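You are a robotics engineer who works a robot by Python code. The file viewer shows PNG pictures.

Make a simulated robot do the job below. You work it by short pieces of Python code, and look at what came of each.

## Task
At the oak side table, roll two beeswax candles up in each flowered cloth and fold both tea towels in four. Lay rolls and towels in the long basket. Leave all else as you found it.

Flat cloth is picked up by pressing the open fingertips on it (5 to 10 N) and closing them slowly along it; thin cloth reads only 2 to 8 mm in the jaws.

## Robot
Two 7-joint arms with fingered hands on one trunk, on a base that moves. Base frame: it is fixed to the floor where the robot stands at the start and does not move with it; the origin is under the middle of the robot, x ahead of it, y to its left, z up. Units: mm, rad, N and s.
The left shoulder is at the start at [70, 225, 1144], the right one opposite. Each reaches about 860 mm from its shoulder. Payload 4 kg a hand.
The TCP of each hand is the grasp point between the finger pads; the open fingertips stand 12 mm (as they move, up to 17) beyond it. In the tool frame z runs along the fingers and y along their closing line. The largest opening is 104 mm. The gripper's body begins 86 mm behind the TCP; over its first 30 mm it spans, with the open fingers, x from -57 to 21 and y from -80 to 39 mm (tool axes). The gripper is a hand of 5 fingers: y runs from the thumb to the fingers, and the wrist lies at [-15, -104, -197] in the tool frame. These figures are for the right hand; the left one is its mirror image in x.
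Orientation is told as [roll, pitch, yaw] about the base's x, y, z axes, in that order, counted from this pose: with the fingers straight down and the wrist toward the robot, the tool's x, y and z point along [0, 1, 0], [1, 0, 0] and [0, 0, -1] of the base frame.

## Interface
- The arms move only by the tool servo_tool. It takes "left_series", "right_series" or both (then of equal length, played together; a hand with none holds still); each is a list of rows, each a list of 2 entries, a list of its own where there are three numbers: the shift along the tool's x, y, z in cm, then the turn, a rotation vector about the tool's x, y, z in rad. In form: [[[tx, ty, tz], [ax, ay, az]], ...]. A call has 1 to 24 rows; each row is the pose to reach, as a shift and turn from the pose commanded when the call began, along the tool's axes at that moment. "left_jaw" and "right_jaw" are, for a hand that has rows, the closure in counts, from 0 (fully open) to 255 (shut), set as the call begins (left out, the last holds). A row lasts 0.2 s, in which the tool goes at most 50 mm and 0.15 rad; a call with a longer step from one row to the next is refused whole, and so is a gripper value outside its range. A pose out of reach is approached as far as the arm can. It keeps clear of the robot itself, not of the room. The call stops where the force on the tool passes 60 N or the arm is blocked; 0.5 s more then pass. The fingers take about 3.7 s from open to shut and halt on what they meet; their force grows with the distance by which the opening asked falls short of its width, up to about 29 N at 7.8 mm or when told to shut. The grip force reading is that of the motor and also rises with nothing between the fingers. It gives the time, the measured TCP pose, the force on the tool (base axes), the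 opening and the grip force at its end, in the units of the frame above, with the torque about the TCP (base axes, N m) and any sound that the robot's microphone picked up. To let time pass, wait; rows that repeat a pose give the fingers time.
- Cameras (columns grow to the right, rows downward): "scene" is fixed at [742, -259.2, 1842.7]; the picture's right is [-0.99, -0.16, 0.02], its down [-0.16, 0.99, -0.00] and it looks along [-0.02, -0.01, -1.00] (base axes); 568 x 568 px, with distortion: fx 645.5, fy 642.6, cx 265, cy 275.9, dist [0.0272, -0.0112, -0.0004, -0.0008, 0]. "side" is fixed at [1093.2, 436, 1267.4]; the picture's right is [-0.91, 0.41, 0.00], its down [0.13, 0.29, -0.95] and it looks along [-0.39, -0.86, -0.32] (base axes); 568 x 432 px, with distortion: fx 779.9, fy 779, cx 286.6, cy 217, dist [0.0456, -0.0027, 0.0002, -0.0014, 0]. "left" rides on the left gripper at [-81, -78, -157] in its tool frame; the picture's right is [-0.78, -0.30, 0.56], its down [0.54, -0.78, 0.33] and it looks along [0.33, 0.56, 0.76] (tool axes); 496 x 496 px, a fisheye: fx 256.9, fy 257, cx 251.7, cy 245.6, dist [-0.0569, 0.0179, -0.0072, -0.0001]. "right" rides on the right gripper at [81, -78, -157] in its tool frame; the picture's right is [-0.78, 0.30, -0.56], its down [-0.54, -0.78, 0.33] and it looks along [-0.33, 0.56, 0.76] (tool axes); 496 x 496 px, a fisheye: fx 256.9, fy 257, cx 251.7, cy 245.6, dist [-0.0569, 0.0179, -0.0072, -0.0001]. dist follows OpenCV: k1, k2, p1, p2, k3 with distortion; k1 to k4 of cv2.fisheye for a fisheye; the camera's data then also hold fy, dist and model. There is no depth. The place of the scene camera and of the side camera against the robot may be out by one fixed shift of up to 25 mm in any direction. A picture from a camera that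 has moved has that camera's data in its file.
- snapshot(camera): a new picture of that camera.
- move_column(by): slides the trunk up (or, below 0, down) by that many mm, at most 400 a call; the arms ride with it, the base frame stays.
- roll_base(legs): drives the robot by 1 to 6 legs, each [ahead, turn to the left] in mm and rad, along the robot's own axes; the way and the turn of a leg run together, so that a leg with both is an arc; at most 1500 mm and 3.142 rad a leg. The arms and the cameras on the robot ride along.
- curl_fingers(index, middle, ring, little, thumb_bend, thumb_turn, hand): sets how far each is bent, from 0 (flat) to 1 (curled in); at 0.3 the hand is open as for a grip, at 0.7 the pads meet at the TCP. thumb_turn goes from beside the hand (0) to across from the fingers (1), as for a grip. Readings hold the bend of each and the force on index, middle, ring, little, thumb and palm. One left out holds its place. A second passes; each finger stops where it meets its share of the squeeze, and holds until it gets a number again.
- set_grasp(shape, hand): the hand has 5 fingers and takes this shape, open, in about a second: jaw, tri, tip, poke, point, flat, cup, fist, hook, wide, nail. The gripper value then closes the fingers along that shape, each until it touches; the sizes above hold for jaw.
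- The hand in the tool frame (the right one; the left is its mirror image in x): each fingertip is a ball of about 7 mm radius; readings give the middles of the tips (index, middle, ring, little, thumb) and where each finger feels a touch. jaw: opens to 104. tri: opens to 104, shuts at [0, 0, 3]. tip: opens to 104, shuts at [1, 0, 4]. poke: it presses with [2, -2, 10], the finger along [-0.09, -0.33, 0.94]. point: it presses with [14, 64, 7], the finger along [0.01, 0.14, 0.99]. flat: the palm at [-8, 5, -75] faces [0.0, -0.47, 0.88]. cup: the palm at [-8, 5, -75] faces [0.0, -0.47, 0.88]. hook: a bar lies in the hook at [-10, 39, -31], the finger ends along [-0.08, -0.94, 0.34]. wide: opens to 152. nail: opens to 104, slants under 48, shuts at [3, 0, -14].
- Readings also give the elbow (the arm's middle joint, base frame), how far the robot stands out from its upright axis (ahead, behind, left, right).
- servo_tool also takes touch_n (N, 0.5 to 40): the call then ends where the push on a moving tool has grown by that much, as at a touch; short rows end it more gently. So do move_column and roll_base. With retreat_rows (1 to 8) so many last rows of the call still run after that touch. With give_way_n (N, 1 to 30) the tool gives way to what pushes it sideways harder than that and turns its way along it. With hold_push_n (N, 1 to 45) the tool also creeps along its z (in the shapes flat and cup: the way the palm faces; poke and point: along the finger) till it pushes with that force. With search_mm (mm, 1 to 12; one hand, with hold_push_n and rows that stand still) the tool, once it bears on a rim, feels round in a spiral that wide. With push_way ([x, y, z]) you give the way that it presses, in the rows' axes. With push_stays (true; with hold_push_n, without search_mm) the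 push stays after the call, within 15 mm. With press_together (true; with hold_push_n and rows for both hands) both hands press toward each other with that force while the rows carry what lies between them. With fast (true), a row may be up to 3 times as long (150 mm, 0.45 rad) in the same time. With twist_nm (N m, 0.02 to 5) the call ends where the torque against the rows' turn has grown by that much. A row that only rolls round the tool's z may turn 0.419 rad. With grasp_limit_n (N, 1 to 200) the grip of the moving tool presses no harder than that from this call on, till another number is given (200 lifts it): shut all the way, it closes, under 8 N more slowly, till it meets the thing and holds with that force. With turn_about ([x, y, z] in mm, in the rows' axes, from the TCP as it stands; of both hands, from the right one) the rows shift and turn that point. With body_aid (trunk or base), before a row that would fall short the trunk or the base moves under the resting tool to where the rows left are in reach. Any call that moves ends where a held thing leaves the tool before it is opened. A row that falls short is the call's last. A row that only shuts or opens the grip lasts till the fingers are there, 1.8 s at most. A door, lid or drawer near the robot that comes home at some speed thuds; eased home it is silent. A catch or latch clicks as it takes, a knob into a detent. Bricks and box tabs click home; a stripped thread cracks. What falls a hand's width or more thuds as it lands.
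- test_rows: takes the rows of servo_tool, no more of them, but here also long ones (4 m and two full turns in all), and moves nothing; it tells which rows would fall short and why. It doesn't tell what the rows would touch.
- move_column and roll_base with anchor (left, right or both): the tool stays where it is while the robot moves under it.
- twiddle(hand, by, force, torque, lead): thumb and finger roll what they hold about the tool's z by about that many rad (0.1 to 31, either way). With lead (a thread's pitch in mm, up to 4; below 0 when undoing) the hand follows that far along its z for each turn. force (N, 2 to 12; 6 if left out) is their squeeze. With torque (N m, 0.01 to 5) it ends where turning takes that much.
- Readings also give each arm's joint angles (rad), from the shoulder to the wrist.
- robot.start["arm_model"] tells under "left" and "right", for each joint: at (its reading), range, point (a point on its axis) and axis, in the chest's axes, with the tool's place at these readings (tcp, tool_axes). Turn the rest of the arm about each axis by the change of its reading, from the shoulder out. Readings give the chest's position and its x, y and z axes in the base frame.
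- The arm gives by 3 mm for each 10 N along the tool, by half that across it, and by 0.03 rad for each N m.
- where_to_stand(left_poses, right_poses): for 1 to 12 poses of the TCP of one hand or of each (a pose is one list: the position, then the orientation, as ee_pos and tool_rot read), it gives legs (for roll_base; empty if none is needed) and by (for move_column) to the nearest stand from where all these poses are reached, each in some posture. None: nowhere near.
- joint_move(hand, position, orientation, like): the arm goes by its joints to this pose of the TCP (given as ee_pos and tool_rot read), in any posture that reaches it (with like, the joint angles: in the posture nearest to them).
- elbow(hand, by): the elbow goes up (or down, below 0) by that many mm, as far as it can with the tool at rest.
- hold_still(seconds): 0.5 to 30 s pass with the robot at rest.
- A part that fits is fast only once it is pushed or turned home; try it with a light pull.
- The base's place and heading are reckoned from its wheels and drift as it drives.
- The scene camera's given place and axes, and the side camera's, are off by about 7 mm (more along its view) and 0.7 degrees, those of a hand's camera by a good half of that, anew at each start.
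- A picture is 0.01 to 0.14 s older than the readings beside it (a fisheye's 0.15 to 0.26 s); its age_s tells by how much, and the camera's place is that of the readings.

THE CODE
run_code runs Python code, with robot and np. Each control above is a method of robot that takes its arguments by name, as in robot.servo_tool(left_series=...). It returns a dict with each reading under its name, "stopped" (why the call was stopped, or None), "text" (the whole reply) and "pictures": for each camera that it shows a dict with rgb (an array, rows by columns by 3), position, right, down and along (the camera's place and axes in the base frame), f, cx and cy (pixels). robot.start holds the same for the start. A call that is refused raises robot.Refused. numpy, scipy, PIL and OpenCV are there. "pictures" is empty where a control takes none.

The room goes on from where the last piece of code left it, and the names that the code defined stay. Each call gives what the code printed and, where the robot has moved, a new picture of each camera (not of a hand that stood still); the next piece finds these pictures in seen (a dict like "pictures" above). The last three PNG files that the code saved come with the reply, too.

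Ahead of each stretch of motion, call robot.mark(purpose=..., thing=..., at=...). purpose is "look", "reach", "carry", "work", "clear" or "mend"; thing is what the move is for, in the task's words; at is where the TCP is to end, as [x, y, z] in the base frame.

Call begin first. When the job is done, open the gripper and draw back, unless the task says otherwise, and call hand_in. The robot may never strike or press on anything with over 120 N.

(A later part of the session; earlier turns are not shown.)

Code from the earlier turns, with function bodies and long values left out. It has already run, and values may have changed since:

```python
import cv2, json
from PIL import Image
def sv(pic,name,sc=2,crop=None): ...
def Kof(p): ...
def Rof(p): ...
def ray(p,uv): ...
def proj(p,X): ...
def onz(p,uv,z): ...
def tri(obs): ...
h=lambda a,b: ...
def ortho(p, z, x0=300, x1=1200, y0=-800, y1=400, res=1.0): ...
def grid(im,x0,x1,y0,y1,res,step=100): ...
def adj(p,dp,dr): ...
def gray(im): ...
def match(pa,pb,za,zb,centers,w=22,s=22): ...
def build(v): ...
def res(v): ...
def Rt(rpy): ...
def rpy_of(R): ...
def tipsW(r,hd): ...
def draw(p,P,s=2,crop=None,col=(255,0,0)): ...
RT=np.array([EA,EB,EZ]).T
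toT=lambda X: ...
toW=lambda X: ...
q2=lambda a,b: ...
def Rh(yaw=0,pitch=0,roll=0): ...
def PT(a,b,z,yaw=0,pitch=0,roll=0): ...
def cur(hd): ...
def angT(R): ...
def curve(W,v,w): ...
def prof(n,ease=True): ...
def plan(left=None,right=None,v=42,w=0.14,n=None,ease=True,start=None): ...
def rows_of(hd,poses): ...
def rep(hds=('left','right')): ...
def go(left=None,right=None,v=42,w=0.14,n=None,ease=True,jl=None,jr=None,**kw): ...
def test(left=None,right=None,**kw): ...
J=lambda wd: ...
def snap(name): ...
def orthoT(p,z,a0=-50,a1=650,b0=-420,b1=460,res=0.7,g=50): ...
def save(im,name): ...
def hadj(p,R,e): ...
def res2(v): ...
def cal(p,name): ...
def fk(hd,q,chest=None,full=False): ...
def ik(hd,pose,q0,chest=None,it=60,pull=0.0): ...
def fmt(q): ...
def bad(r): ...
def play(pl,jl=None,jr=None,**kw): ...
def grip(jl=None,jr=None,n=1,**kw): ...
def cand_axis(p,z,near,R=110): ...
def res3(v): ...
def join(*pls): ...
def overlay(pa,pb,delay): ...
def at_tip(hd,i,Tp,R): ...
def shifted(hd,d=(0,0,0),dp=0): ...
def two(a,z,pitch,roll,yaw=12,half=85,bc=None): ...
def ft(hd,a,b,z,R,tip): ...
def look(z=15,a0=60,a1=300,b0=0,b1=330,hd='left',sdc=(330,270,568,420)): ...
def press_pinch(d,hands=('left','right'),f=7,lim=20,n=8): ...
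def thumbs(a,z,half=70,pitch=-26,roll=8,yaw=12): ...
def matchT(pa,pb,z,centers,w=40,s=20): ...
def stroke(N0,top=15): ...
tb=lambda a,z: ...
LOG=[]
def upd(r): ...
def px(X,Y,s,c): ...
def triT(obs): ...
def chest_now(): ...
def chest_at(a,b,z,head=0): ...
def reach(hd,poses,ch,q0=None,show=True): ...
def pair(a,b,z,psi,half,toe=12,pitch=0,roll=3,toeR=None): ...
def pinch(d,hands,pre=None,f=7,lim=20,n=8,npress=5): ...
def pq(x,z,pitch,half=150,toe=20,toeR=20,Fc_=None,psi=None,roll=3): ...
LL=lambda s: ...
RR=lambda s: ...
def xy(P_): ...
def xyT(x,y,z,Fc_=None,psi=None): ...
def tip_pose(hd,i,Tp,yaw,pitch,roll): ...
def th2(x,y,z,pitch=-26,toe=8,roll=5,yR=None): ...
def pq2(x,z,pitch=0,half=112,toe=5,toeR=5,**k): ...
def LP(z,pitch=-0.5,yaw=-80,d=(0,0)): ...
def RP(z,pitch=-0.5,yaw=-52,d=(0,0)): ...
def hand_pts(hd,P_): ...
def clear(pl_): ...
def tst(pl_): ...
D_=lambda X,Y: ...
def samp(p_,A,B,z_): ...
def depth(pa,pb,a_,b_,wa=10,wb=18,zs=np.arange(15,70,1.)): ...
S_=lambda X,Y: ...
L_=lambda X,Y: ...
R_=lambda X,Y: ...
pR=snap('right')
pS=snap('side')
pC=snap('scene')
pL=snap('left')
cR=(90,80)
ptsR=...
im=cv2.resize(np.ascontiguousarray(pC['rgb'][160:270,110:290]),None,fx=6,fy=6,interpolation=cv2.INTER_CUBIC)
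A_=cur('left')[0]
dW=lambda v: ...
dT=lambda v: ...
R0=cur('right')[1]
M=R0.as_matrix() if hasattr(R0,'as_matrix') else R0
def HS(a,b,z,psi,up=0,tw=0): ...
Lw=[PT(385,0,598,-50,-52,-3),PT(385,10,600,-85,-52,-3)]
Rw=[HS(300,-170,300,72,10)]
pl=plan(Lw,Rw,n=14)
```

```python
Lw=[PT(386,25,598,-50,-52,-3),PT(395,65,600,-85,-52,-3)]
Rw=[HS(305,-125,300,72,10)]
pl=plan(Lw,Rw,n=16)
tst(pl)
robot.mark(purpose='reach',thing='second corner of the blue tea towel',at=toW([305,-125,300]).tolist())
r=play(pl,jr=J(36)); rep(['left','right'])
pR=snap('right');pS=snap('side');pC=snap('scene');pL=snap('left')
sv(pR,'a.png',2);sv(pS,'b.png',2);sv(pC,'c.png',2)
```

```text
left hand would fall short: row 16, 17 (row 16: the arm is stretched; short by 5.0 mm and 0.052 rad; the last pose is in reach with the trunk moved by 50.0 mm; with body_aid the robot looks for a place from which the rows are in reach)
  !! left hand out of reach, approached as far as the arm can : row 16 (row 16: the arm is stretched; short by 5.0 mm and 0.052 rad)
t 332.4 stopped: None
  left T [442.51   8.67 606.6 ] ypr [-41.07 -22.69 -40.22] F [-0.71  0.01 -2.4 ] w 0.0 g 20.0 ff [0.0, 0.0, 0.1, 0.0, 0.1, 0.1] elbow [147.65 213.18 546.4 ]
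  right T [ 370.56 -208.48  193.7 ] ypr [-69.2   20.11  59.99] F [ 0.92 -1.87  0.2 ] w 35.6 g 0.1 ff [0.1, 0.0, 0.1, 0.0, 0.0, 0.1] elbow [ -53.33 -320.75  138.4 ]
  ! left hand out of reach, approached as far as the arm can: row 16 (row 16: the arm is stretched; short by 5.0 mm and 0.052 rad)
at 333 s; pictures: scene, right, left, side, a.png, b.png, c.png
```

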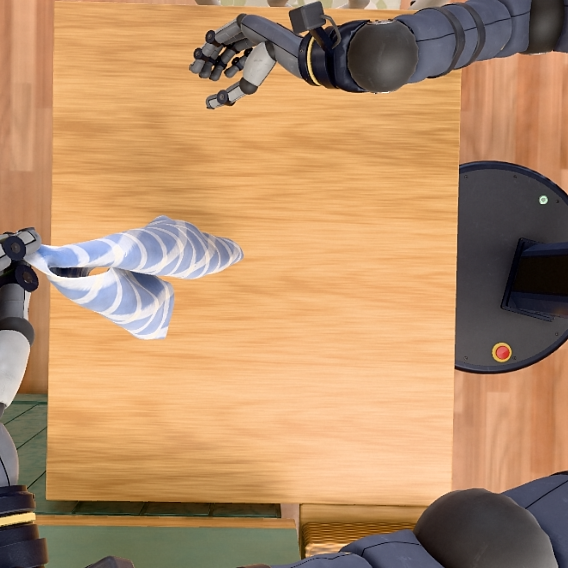

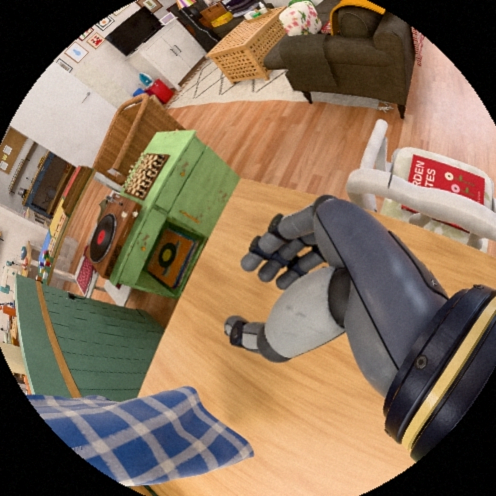

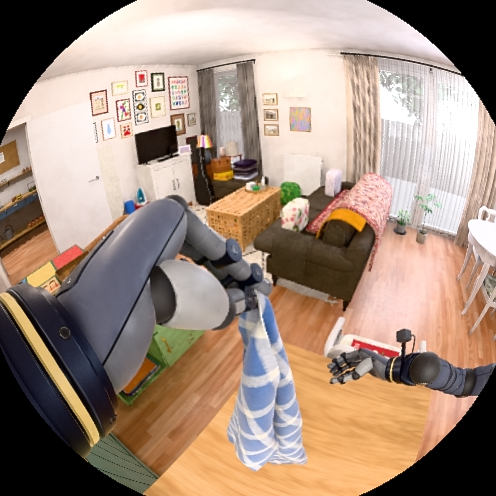

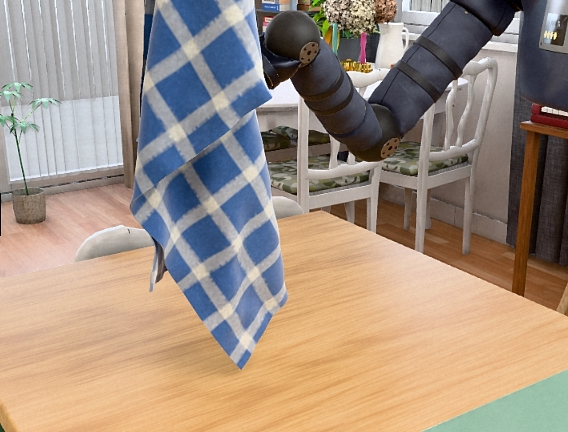

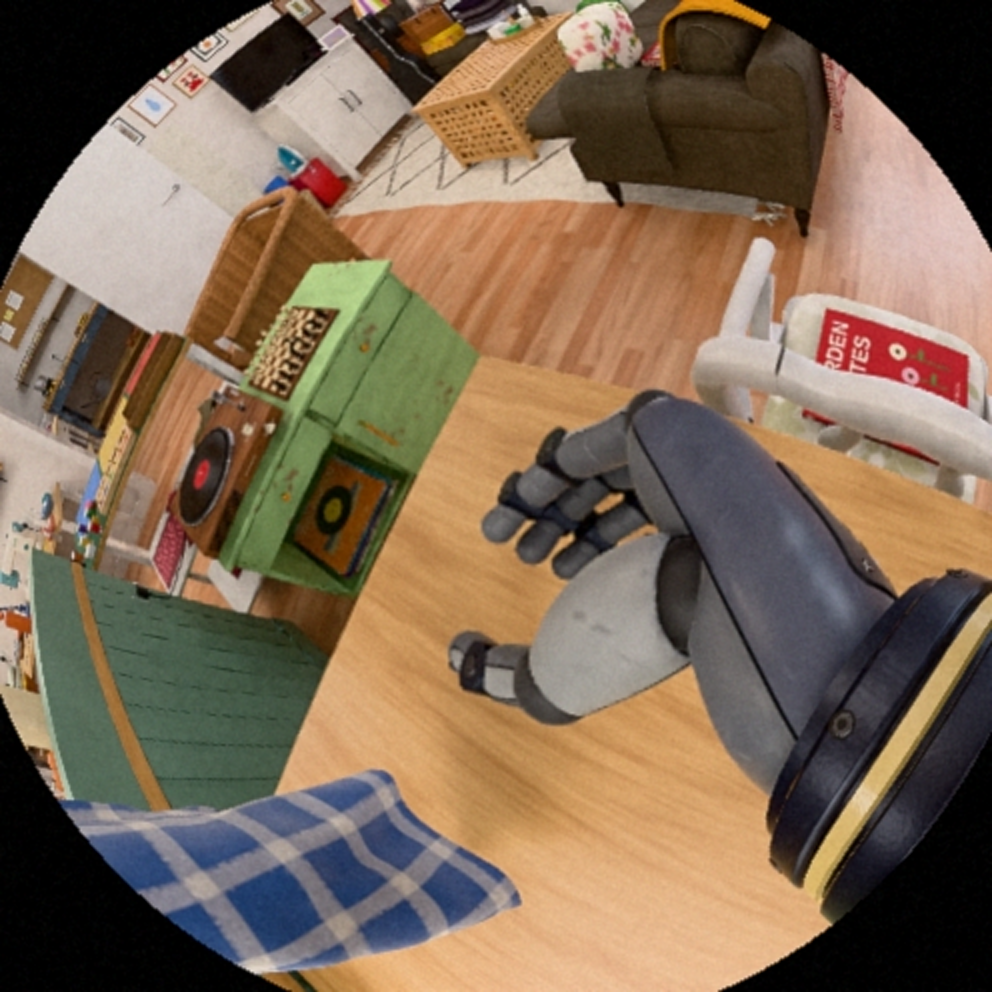

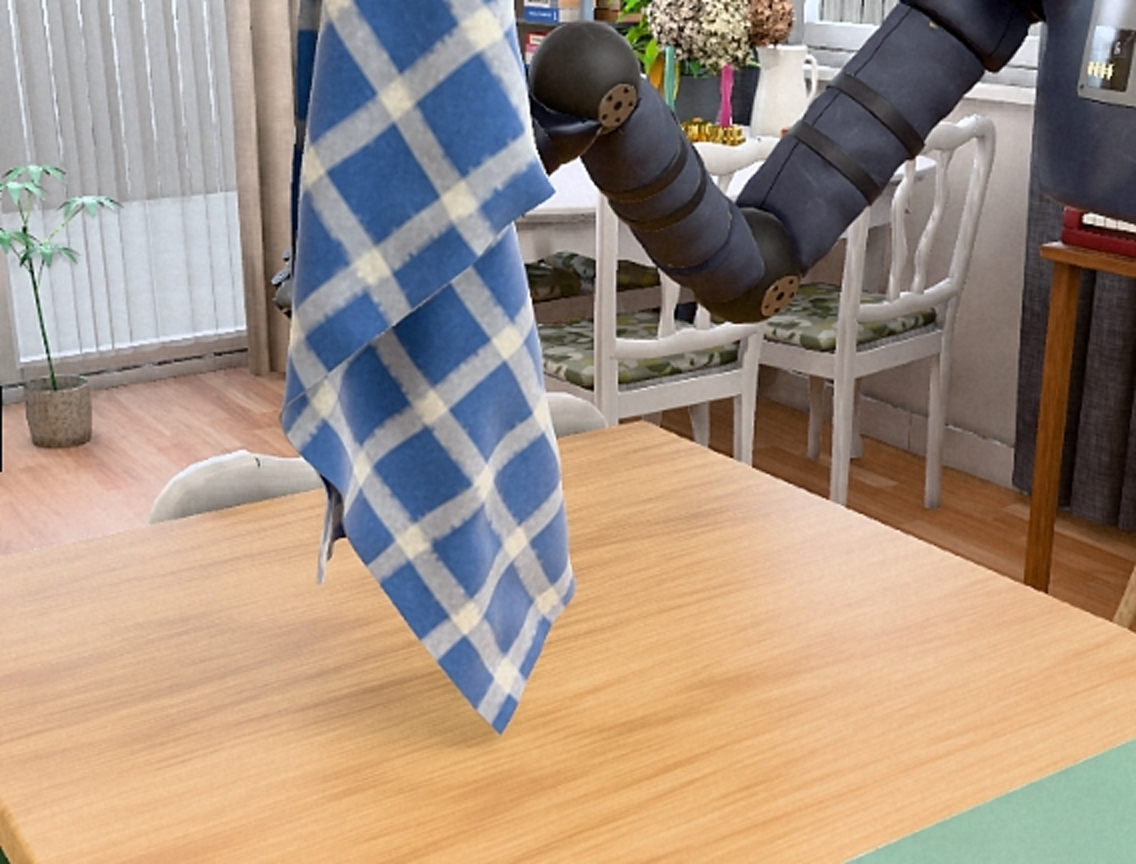

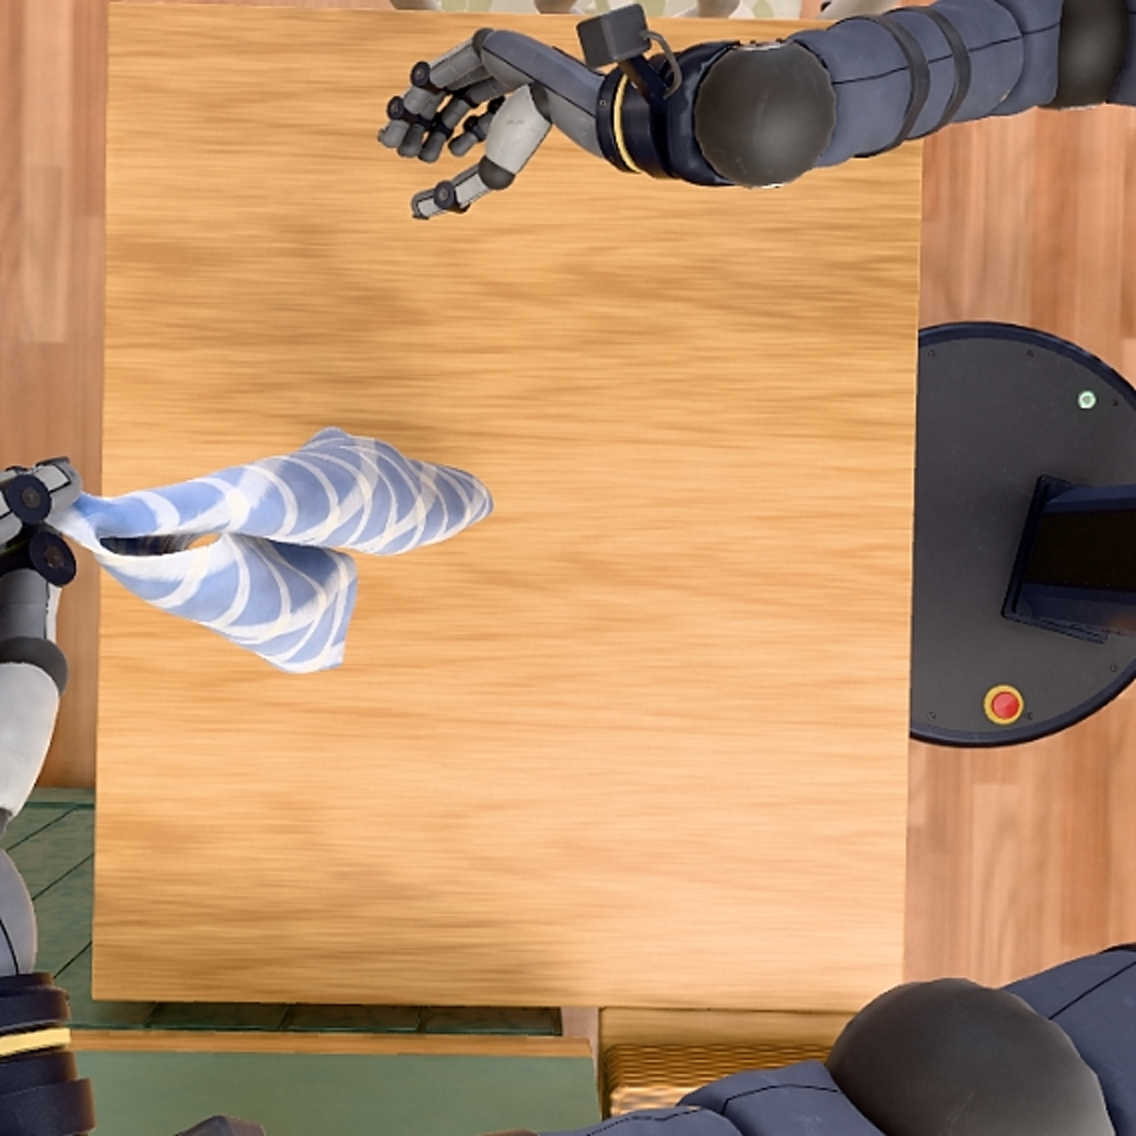

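```python
import types
used=set()
for k,f in list(globals().items()):
    if isinstance(f,types.FunctionType):
        def names(c):
            s=set(c.co_names)
            for x in c.co_consts:
                if isinstance(x,types.CodeType): s|=names(x)
            return s
        for n_ in names(f.__code__):
            if n_ in globals() and not isinstance(globals()[n_],(types.FunctionType,types.ModuleType)): used.add((n_,k))
from collections import defaultdict
dd_=defaultdict(list)
for n_,k in used: dd_[n_].append(k)
for k,v in dd_.items(): print(k,v)
print(LOG[-1][-1500:])
```

```text
AM ['fk', 'ik']
BC ['thumbs', 'two']
robot ['test', 'play', 'press_pinch', 'grip', 'snap', 'tst']
st ['at_tip', 'upd', 'chest_now', 'cur', 'tip_pose', 'fk', 'rep', 'reach']
RT ['chest_at', 'curve', 'toW', 'toT', 'rep', 'shifted']
HC ['cal']
Rot ['ik', 'adj', 'Rt', 'chest_at', 'Rh', 'curve', 'fk', 'rpy_of', 'rows_of']
OT ['toW', 'toT']
PSI ['th2', 'xy', 'pq', 'xyT']
TH ['angT', 'Rh']
Y1 ['match']
sc ['res2']
T ['proj', 'ik', 'adj', 'hand_pts', 'tipsW', 'orthoT', 'ortho', 'chest_now', 'fk', 'toW', 'rpy_of', 'rows_of', 'curve']
Y0 ['match']
cams0 ['build', 'res']
Fc ['xy', 'pq', 'xyT']
M ['res', 'res2']
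pd ['D_']
R0 ['Rt', 'Rh', 'rpy_of', 'HS']
X1 ['match']
sd ['res2']
MM ['res2']
views ['res2']
STD ['upd']
ps ['S_']
rad ['Rh', 'stroke']
PchipInterpolator ['curve']
LOG ['upd']
X0 ['match']
PR ['RP']
pl ['L_']
PL ['LP']
pr ['R_']
CAL ['cal']
_force: [-0.7, -0.1, -2.4]
left_torque: [-0.21, 0.04, 0.25]
left_gripper_width: 0.0
left_gripper_force: 20.0
left_shape: jaw
left_bend: [0.71, 0.69, 0.72, 0.72, 0.7, 1.0]
left_finger forces: [0.0, 0.0, 0.1, 0.0, 0.1, 0.1]
left_fingertips: [[-8.0, -0.1, 2.9], [11.1, 5.7, 6.3], [28.1, -0.8, 0.0], [42.8, 1.5, -12.1], [4.1, -2.4, 2.2]]
left_joint angles: [2.072, 0.304, -1.415, 0.162, 2.442, -1.454, -0.279]
left_elbow: [554.0, -102.0, 1406.0]
left hand out of reach, approached as far as the arm can: row 16 (row 16: the arm is stretched; short by 5.0 mm and 0.052 rad)
right_ee_pos: [840.8, -483.1, 1053.3]
right_tool_rot: [1.047, 0.351, -1.049]
right_contact_force: [1.2, -1.7, 0.2]
right_torque: [0.12, 0.24, 0.04]
right_gripper_width: 35.6
right_gripper_force: 0.1
right_shape: jaw
right_bend: [0.56, 0.56, 0.56, 0.57, 0.56, 1.0]
right_finger forces: [0.1, 0.0, 0.1, 0.0, 0.0, 0.1]
right_fingertips: [[5.3, 24.7, 4.0], [-10.8, 24.5, 2.9], [-27.4, 24.4, 0.8], [-42.5, 27.1, -11.9], [-0.7, -26.0, 2.7]]
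right_joint angles: [0.648, 0.145, -0.552, 1.766, -0.005, -1.412, 2.1]
right_elbow: [440.0, -661.0, 998.0]
left joints allow a turn about the tool's z of: [0.0, -0.873]
right joints allow a turn about the tool's z of: [1.745, -6.283]
trunk travel left (down, up): [-744.0, 196.0]
robot x, y, heading: [180.6, -376.5, -0.082]
stands out: [740.0, 270.0, 430.0, 330.0]
chest position: [180.8, -377.1, 1249.5]
chest axes: [[0.9967, -0.0811, -0.0001], [0.0811, 0.9967, 0.0001], [0.0001, -0.0001, 1.0]]
at 333 s; pictures: none, as the robot has not moved
```

```python
R0=np.array([[0,1,0],[1,0,0],[0,0,-1]],float)
def HS(a,b,z,psi,up=0,tw=0):
    p_,u_=np.radians(psi),np.radians(up)
    z_=np.array([np.cos(p_)*np.cos(u_),np.sin(p_)*np.cos(u_),np.sin(u_)]); y_=np.array([np.sin(p_),-np.cos(p_),0]); x_=np.cross(y_,z_)
    t=np.radians(tw); x_,y_=x_*np.cos(t)+y_*np.sin(t),y_*np.cos(t)-x_*np.sin(t)
    return (toW([a,b,z]), RT@np.c_[x_,y_,z_])
axT=lambda P_: np.round((RT.T@P_[1]).T,2)
rep()
print(axT(cur('left')));print(axT(cur('right')))
# check against the told camera places
for hd,off in (('left',[-81,-78,-157]),('right',[81,-78,-157])):
    p_,R_m=cur(hd); print(hd,np.round(p_+R_m@np.array(off)),np.round(robot.snapshot(camera=hd)['pictures'][hd]['position']))
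pR=snap('right');pS=snap('side');pC=snap('scene');pL=snap('left')
sv(pL,'a.png',4,(160,260,420,496));sv(pS,'b.png',2);sv(pC,'c.png',4,(0,170,280,380))
```

```text
t 332.4 stopped: None
  left T [442.51   8.67 606.6 ] ypr [-41.07 -22.69 -40.22] F [-0.71  0.01 -2.4 ] w 0.0 g 20.0 ff [0.0, 0.0, 0.1, 0.0, 0.1, 0.1] elbow [147.65 213.18 546.4 ]
  right T [ 370.56 -208.48  193.7 ] ypr [-69.2   20.11  59.99] F [ 0.92 -1.87  0.2 ] w 35.6 g 0.1 ff [0.1, 0.0, 0.1, 0.0, 0.0, 0.1] elbow [ -53.33 -320.75  138.4 ]
  ! left hand out of reach, approached as far as the arm can: row 16 (row 16: the arm is stretched; short by 5.0 mm and 0.052 rad)
[[ 0.69  0.41 -0.6 ]
 [ 0.7  -0.61  0.39]
 [-0.2  -0.68 -0.7 ]]
[[ 0.57 -0.1   0.81]
 [ 0.33 -0.88 -0.34]
 [ 0.75  0.47 -0.47]]
left [ 781. -150. 1595.] [ 781. -150. 1595.]
right [ 747. -511. 1220.] [ 747. -512. 1221.]
at 336 s; pictures: a.png, b.png, c.png
```

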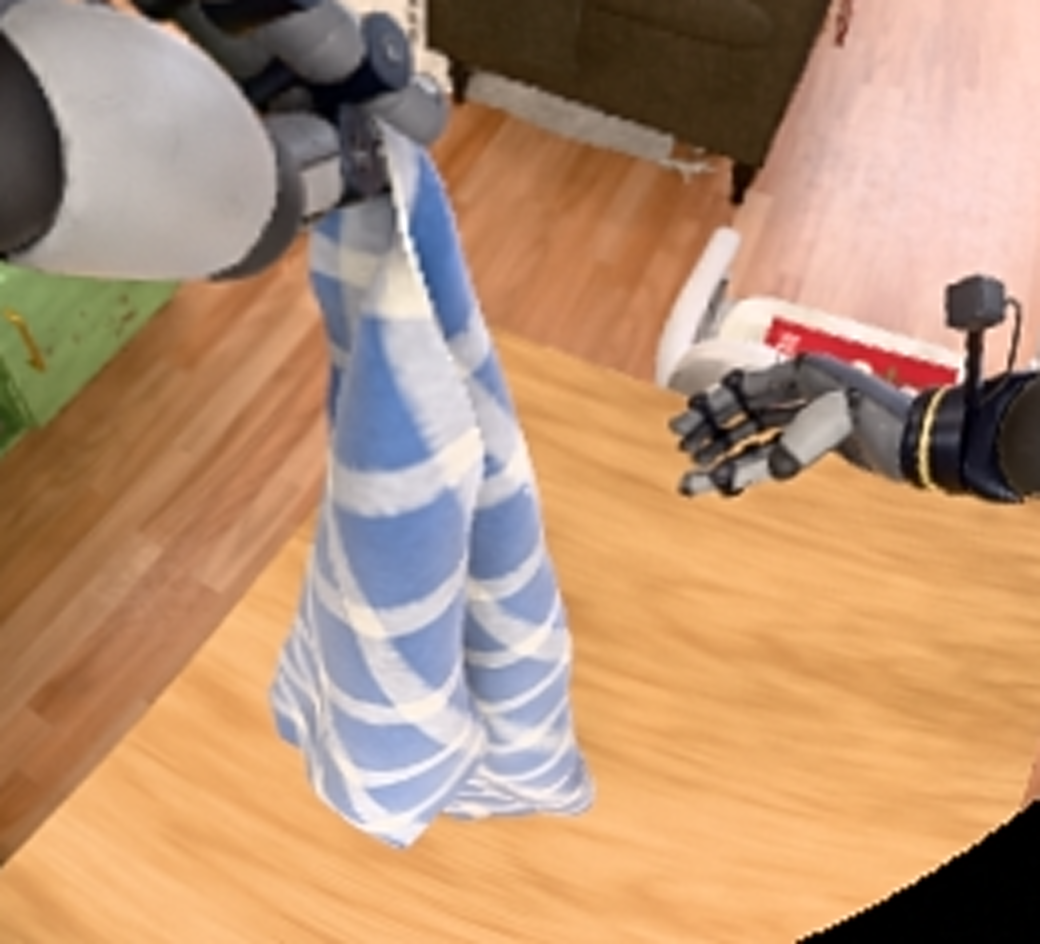

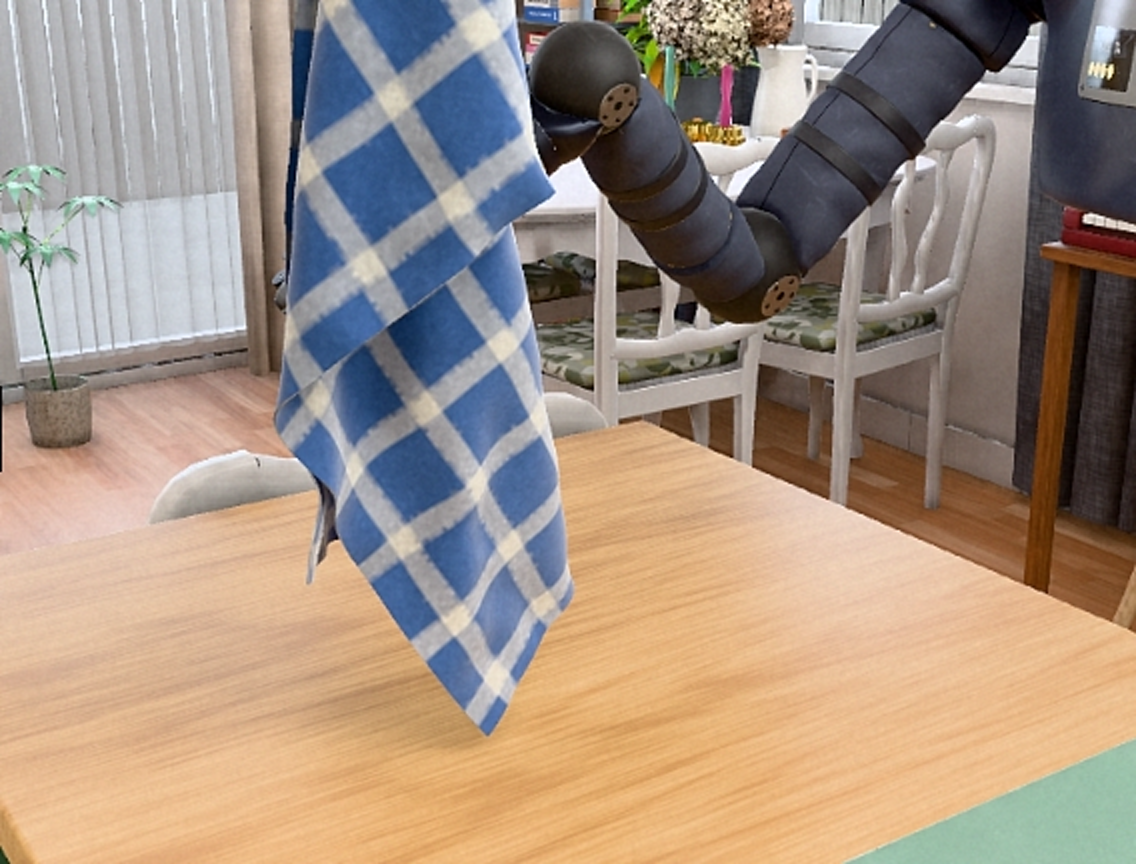

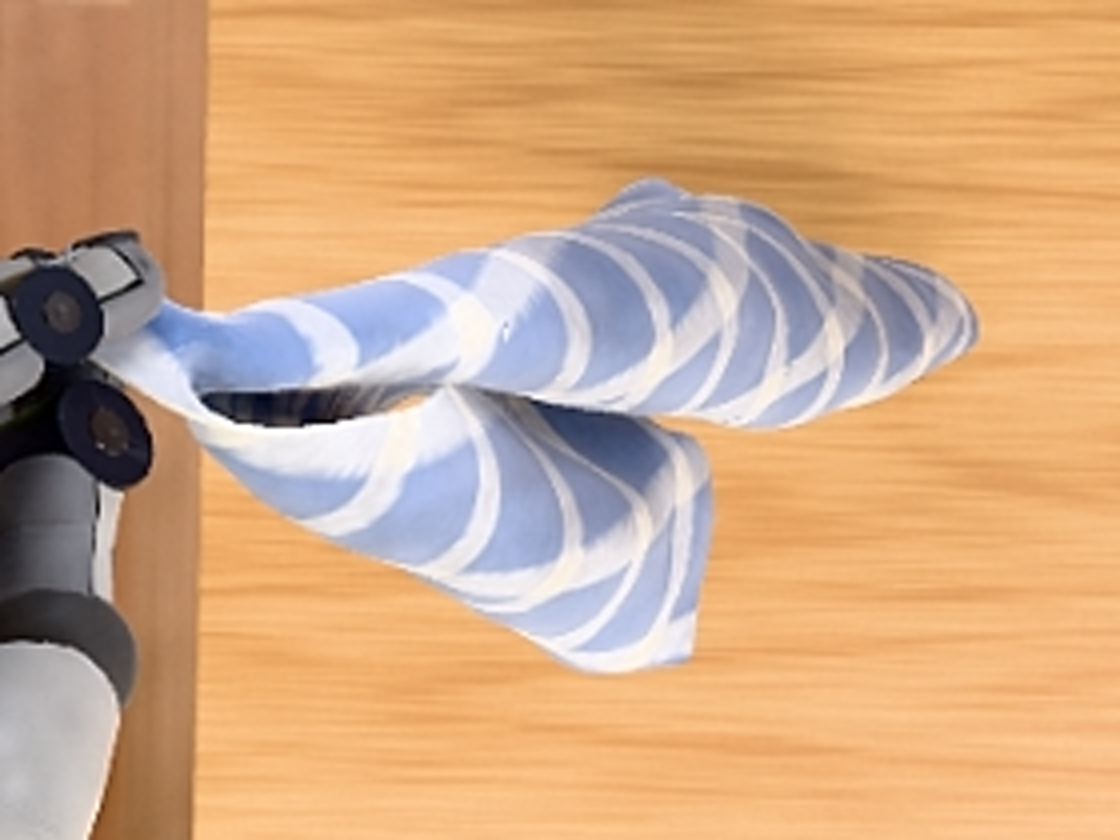

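```python
cC=(0,170);cL=(160,260)
S2=lambda X,Y:px(X,Y,2,(0,0)); C4_=lambda X,Y:px(X,Y,4,cC); L4=lambda X,Y:px(X,Y,4,cL)
print('kink',triT([(pC,C4_(690,660)),(pL,L4(405,848)),(pS,S2(555,190))]))
print('B?',triT([(pC,C4_(690,437)),(pL,L4(485,745))]))
print('foldtip',triT([(pC,C4_(975,325)),(pL,L4(592,805)),(pS,S2(573,595))]))
sv(pC,'a.png',10,(90,240,200,350)); sv(pL,'b.png',10,(215,380,325,490)); sv(pR,'c.png',4,(0,360,280,496))
```

```text
kink (array([393.9,  90.2, 301.4]), [1.1, 0.9, 1.3])
B? (array([392.2,  32.5, 304.8]), [2.5, 2.5])
foldtip (array([323.9,  -7.3,  57.4]), [2.4, 1.8, 1.3])
at 336 s; pictures: a.png, b.png, c.png
```

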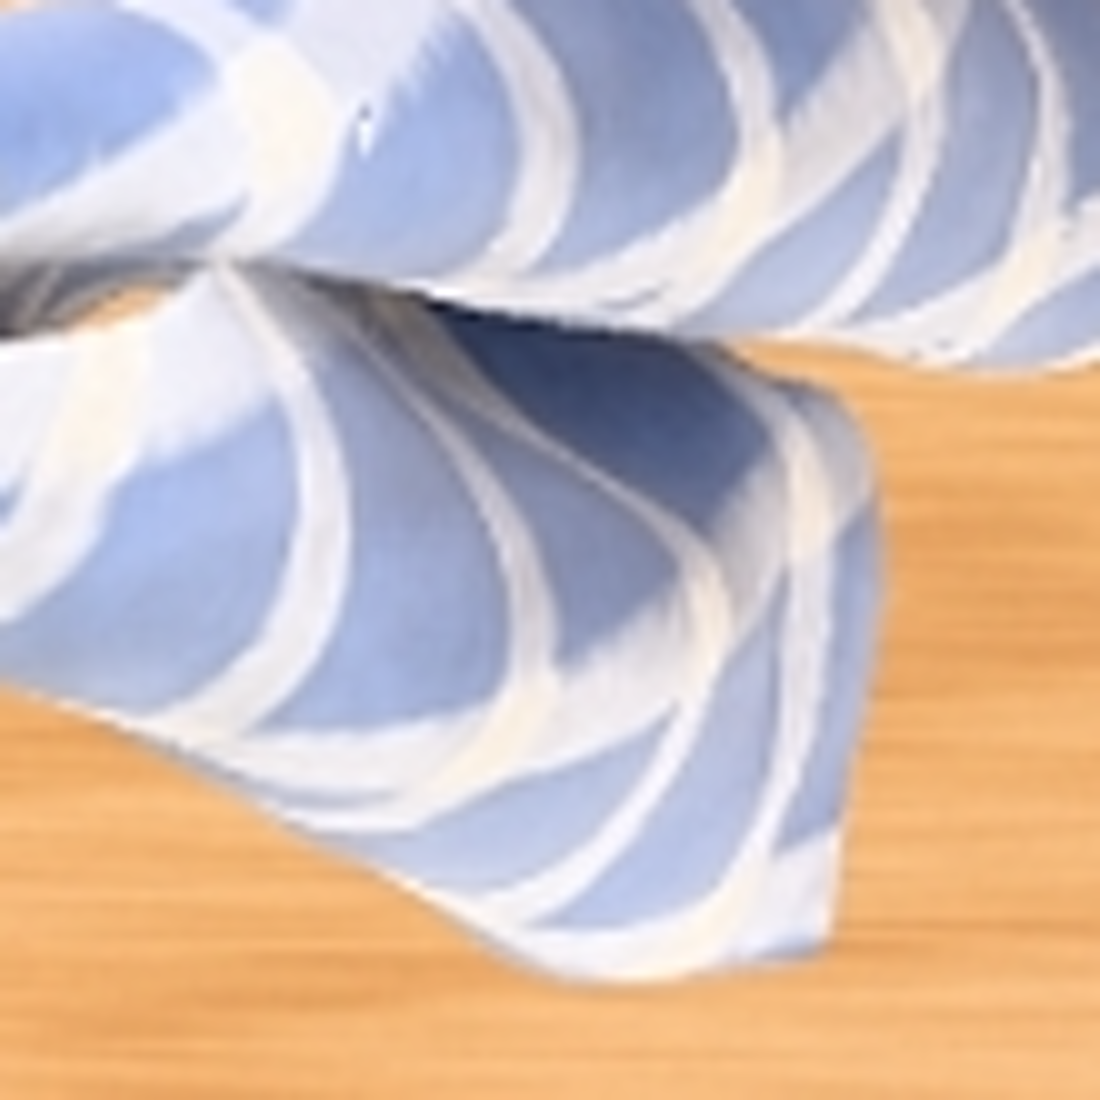

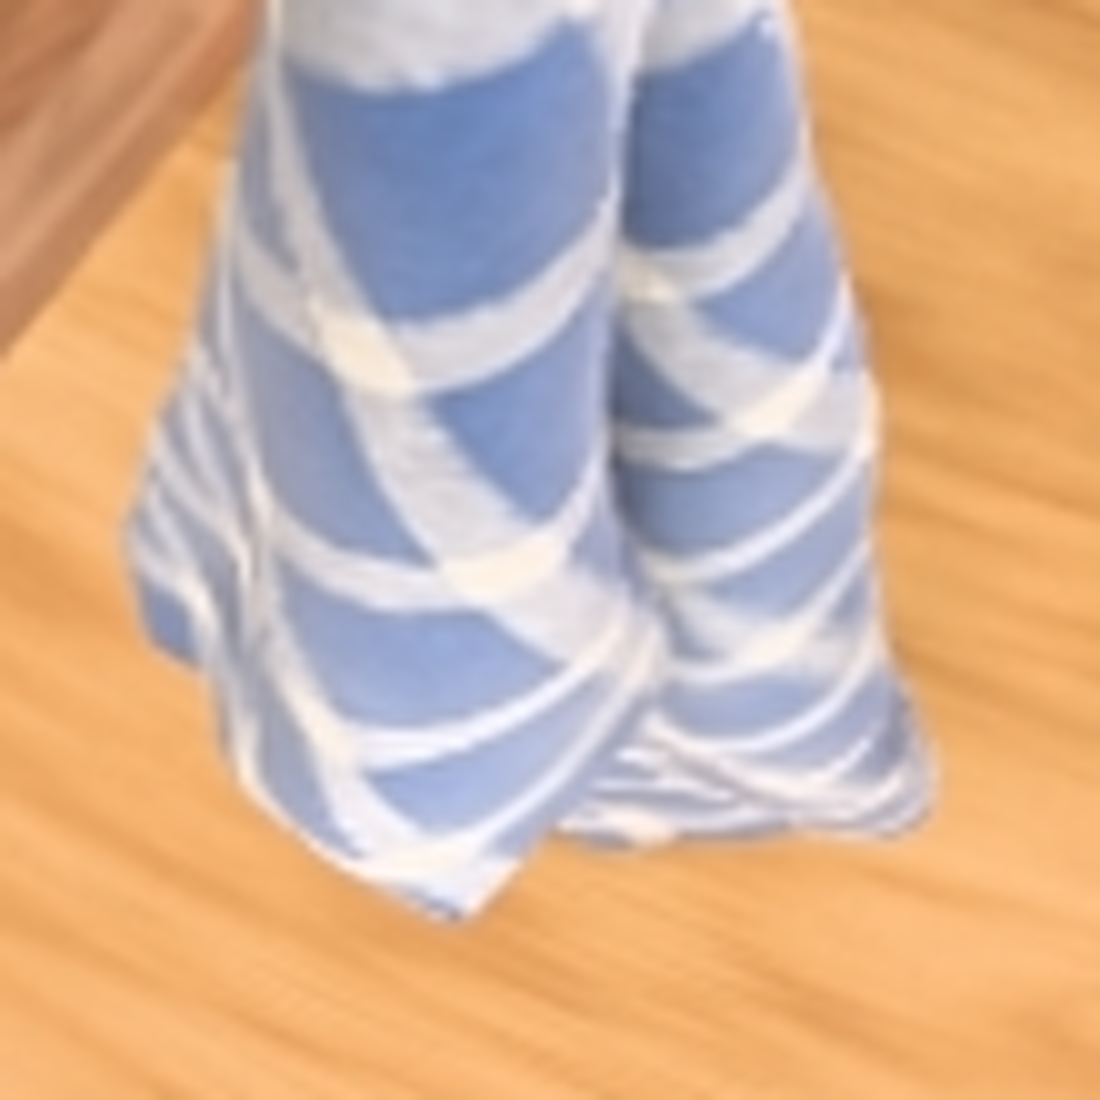

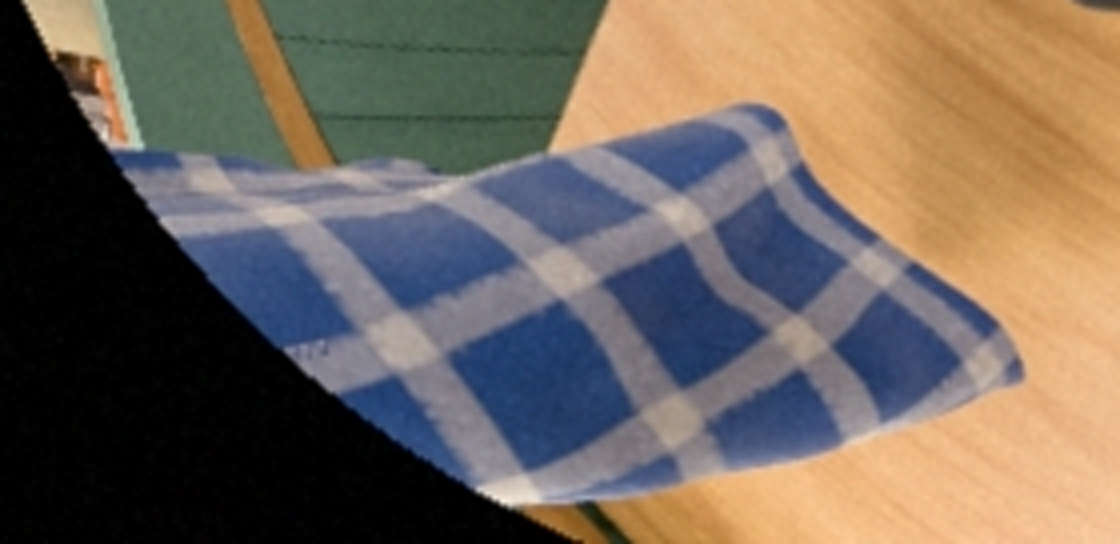

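```python
for yaw,roll,b_ in ((-75,8,-90),(-65,8,-90),(-75,0,-60)):
    Lw=[PT(410,-25,606,-55,-40,-15),PT(380,b_,600,yaw,-52,roll)]
    Rw=[HS(300,-255,255,48,-10,-10),HS(245,b_-185,300,62,5)]
    pl=plan(Lw,Rw,n=14)
    print(len(pl['left']),end=' '); tst(pl); print(min(clear(pl)))
```

```text
14 every row is in reach
350
14 every row is in reach
349
14 every row is in reach
350
at 336 s; pictures: scene, side
```

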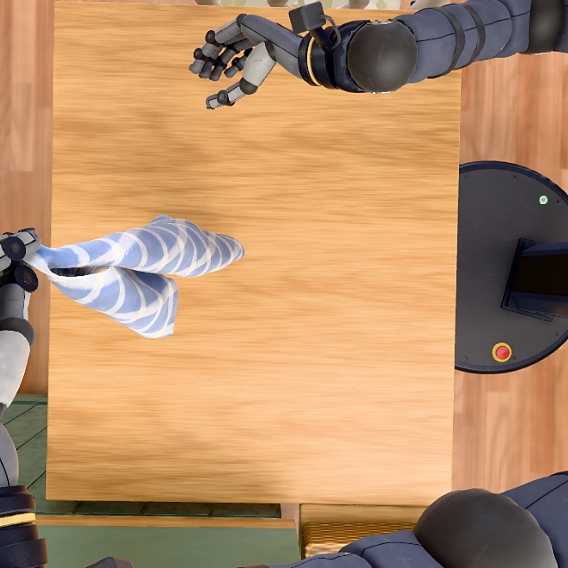

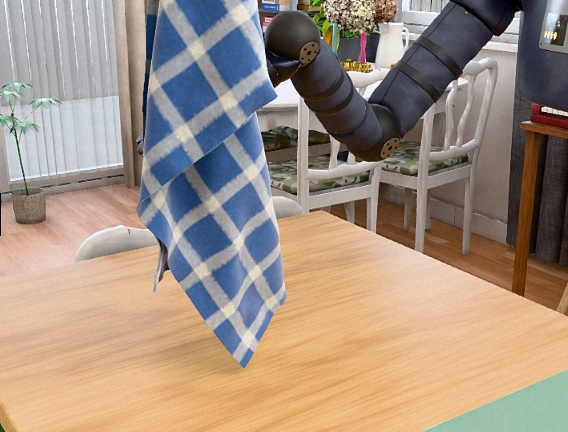

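```python
Lw=[PT(410,-20,606,-52,-40,-15),PT(380,-70,600,-68,-52,8)]
Rw=[HS(300,-250,255,48,-10,-10),HS(245,-255,300,62,5)]
pl=plan(Lw,Rw,n=14)
robot.mark(purpose='mend',thing='blue tea towel: bring its second corner to the right hand',at=toW([245,-255,300]).tolist())
r=play(pl); rep(['left','right'])
pR=snap('right');pS=snap('side');pC=snap('scene');pL=snap('left')
sv(pR,'a.png',2)
```

```text
t 339.0 stopped: None
  left T [379.65 -69.57 600.3 ] ypr [-68.   -51.91   7.91] F [-1.75 -1.44 -0.8 ] w 0.0 g 20.3 ff [0.0, 0.1, 0.0, 0.0, 0.1, 0.0] elbow [124.37 358.7  506.4 ]
  right T [ 244.61 -255.05  299.7 ] ypr [-28.12  -0.29  95.11] F [ 0.06 -1.53  0.9 ] w 35.6 g 0.2 ff [0.0, 0.0, 0.1, 0.0, 0.1, 0.0] elbow [-215.06 -508.54  208.4 ]
at 340 s; pictures: scene, right, left, side, a.png
```

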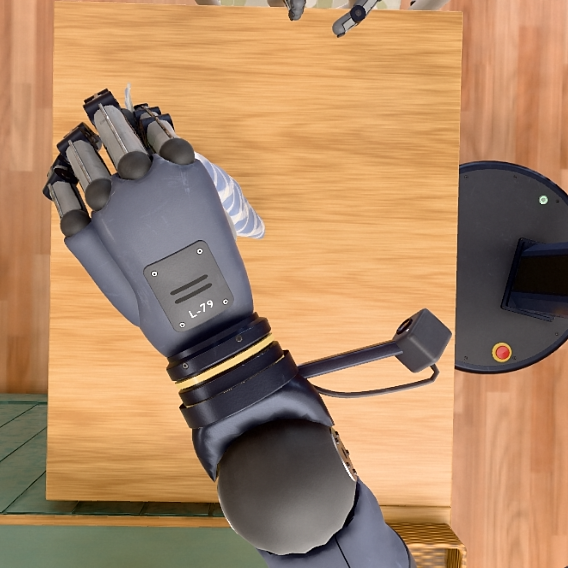

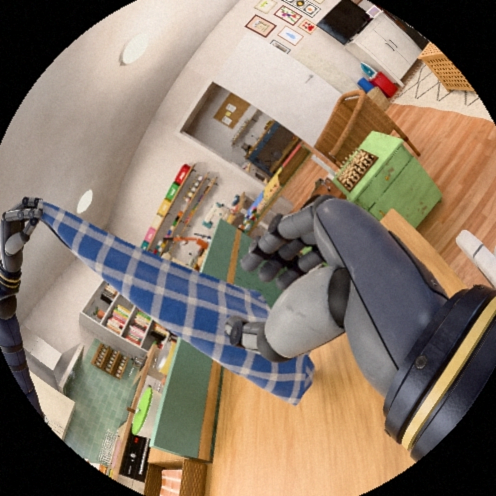

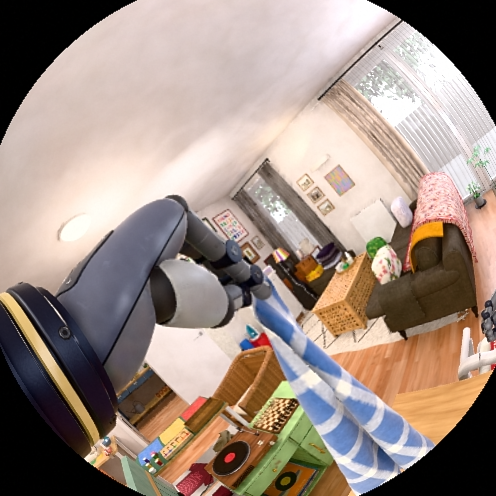

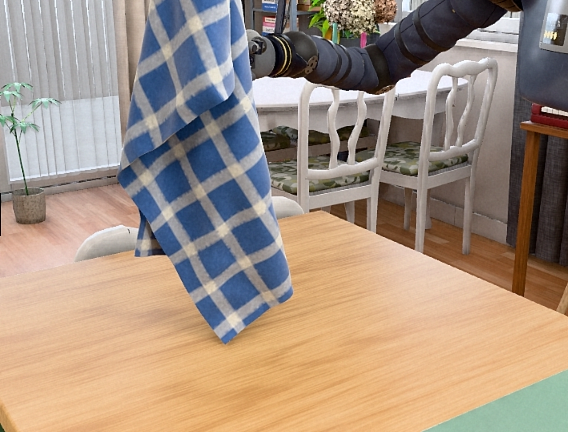

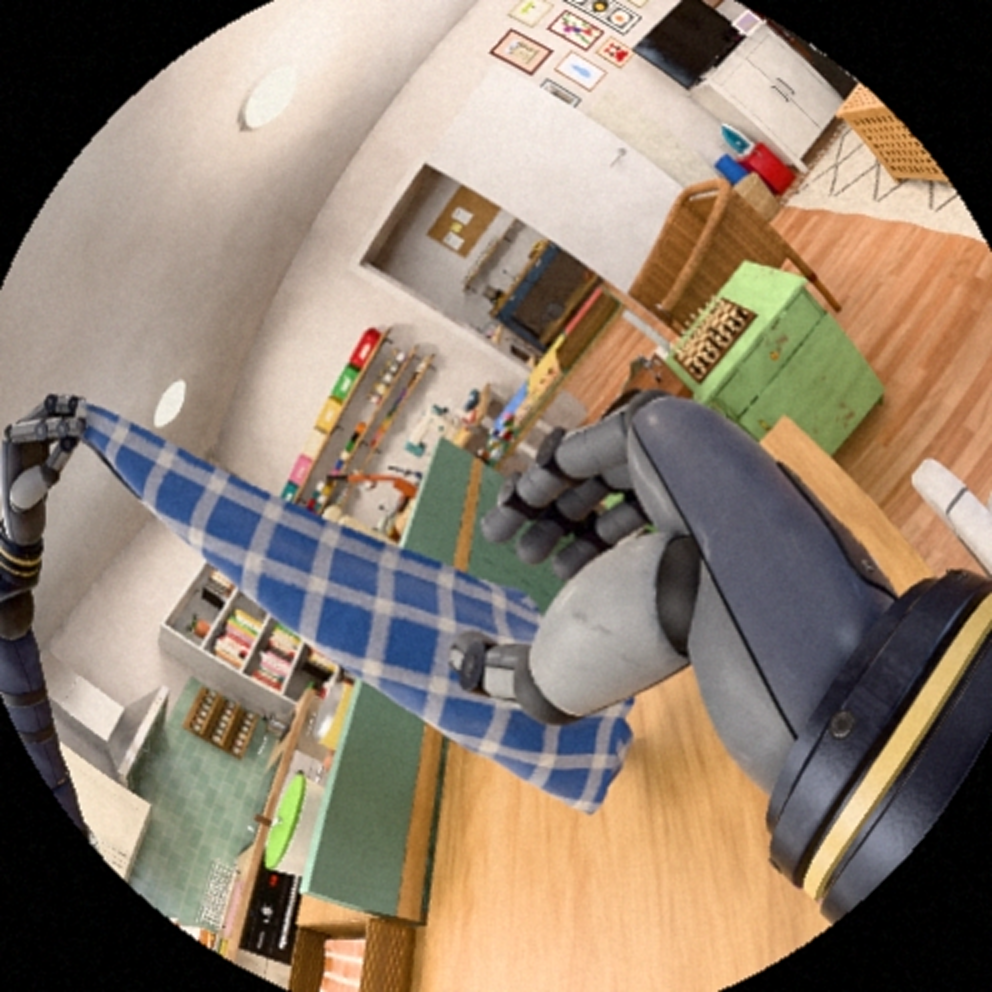

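```python
pR=snap('right');pS=snap('side');pC=snap('scene');pL=snap('left')
sv(pL,'a.png',4,(230,270,470,496));sv(pS,'b.png',3,(80,0,340,370));sv(pR,'c.png',4,(20,180,330,420))
```

```text
at 342 s; pictures: a.png, b.png, c.png
```

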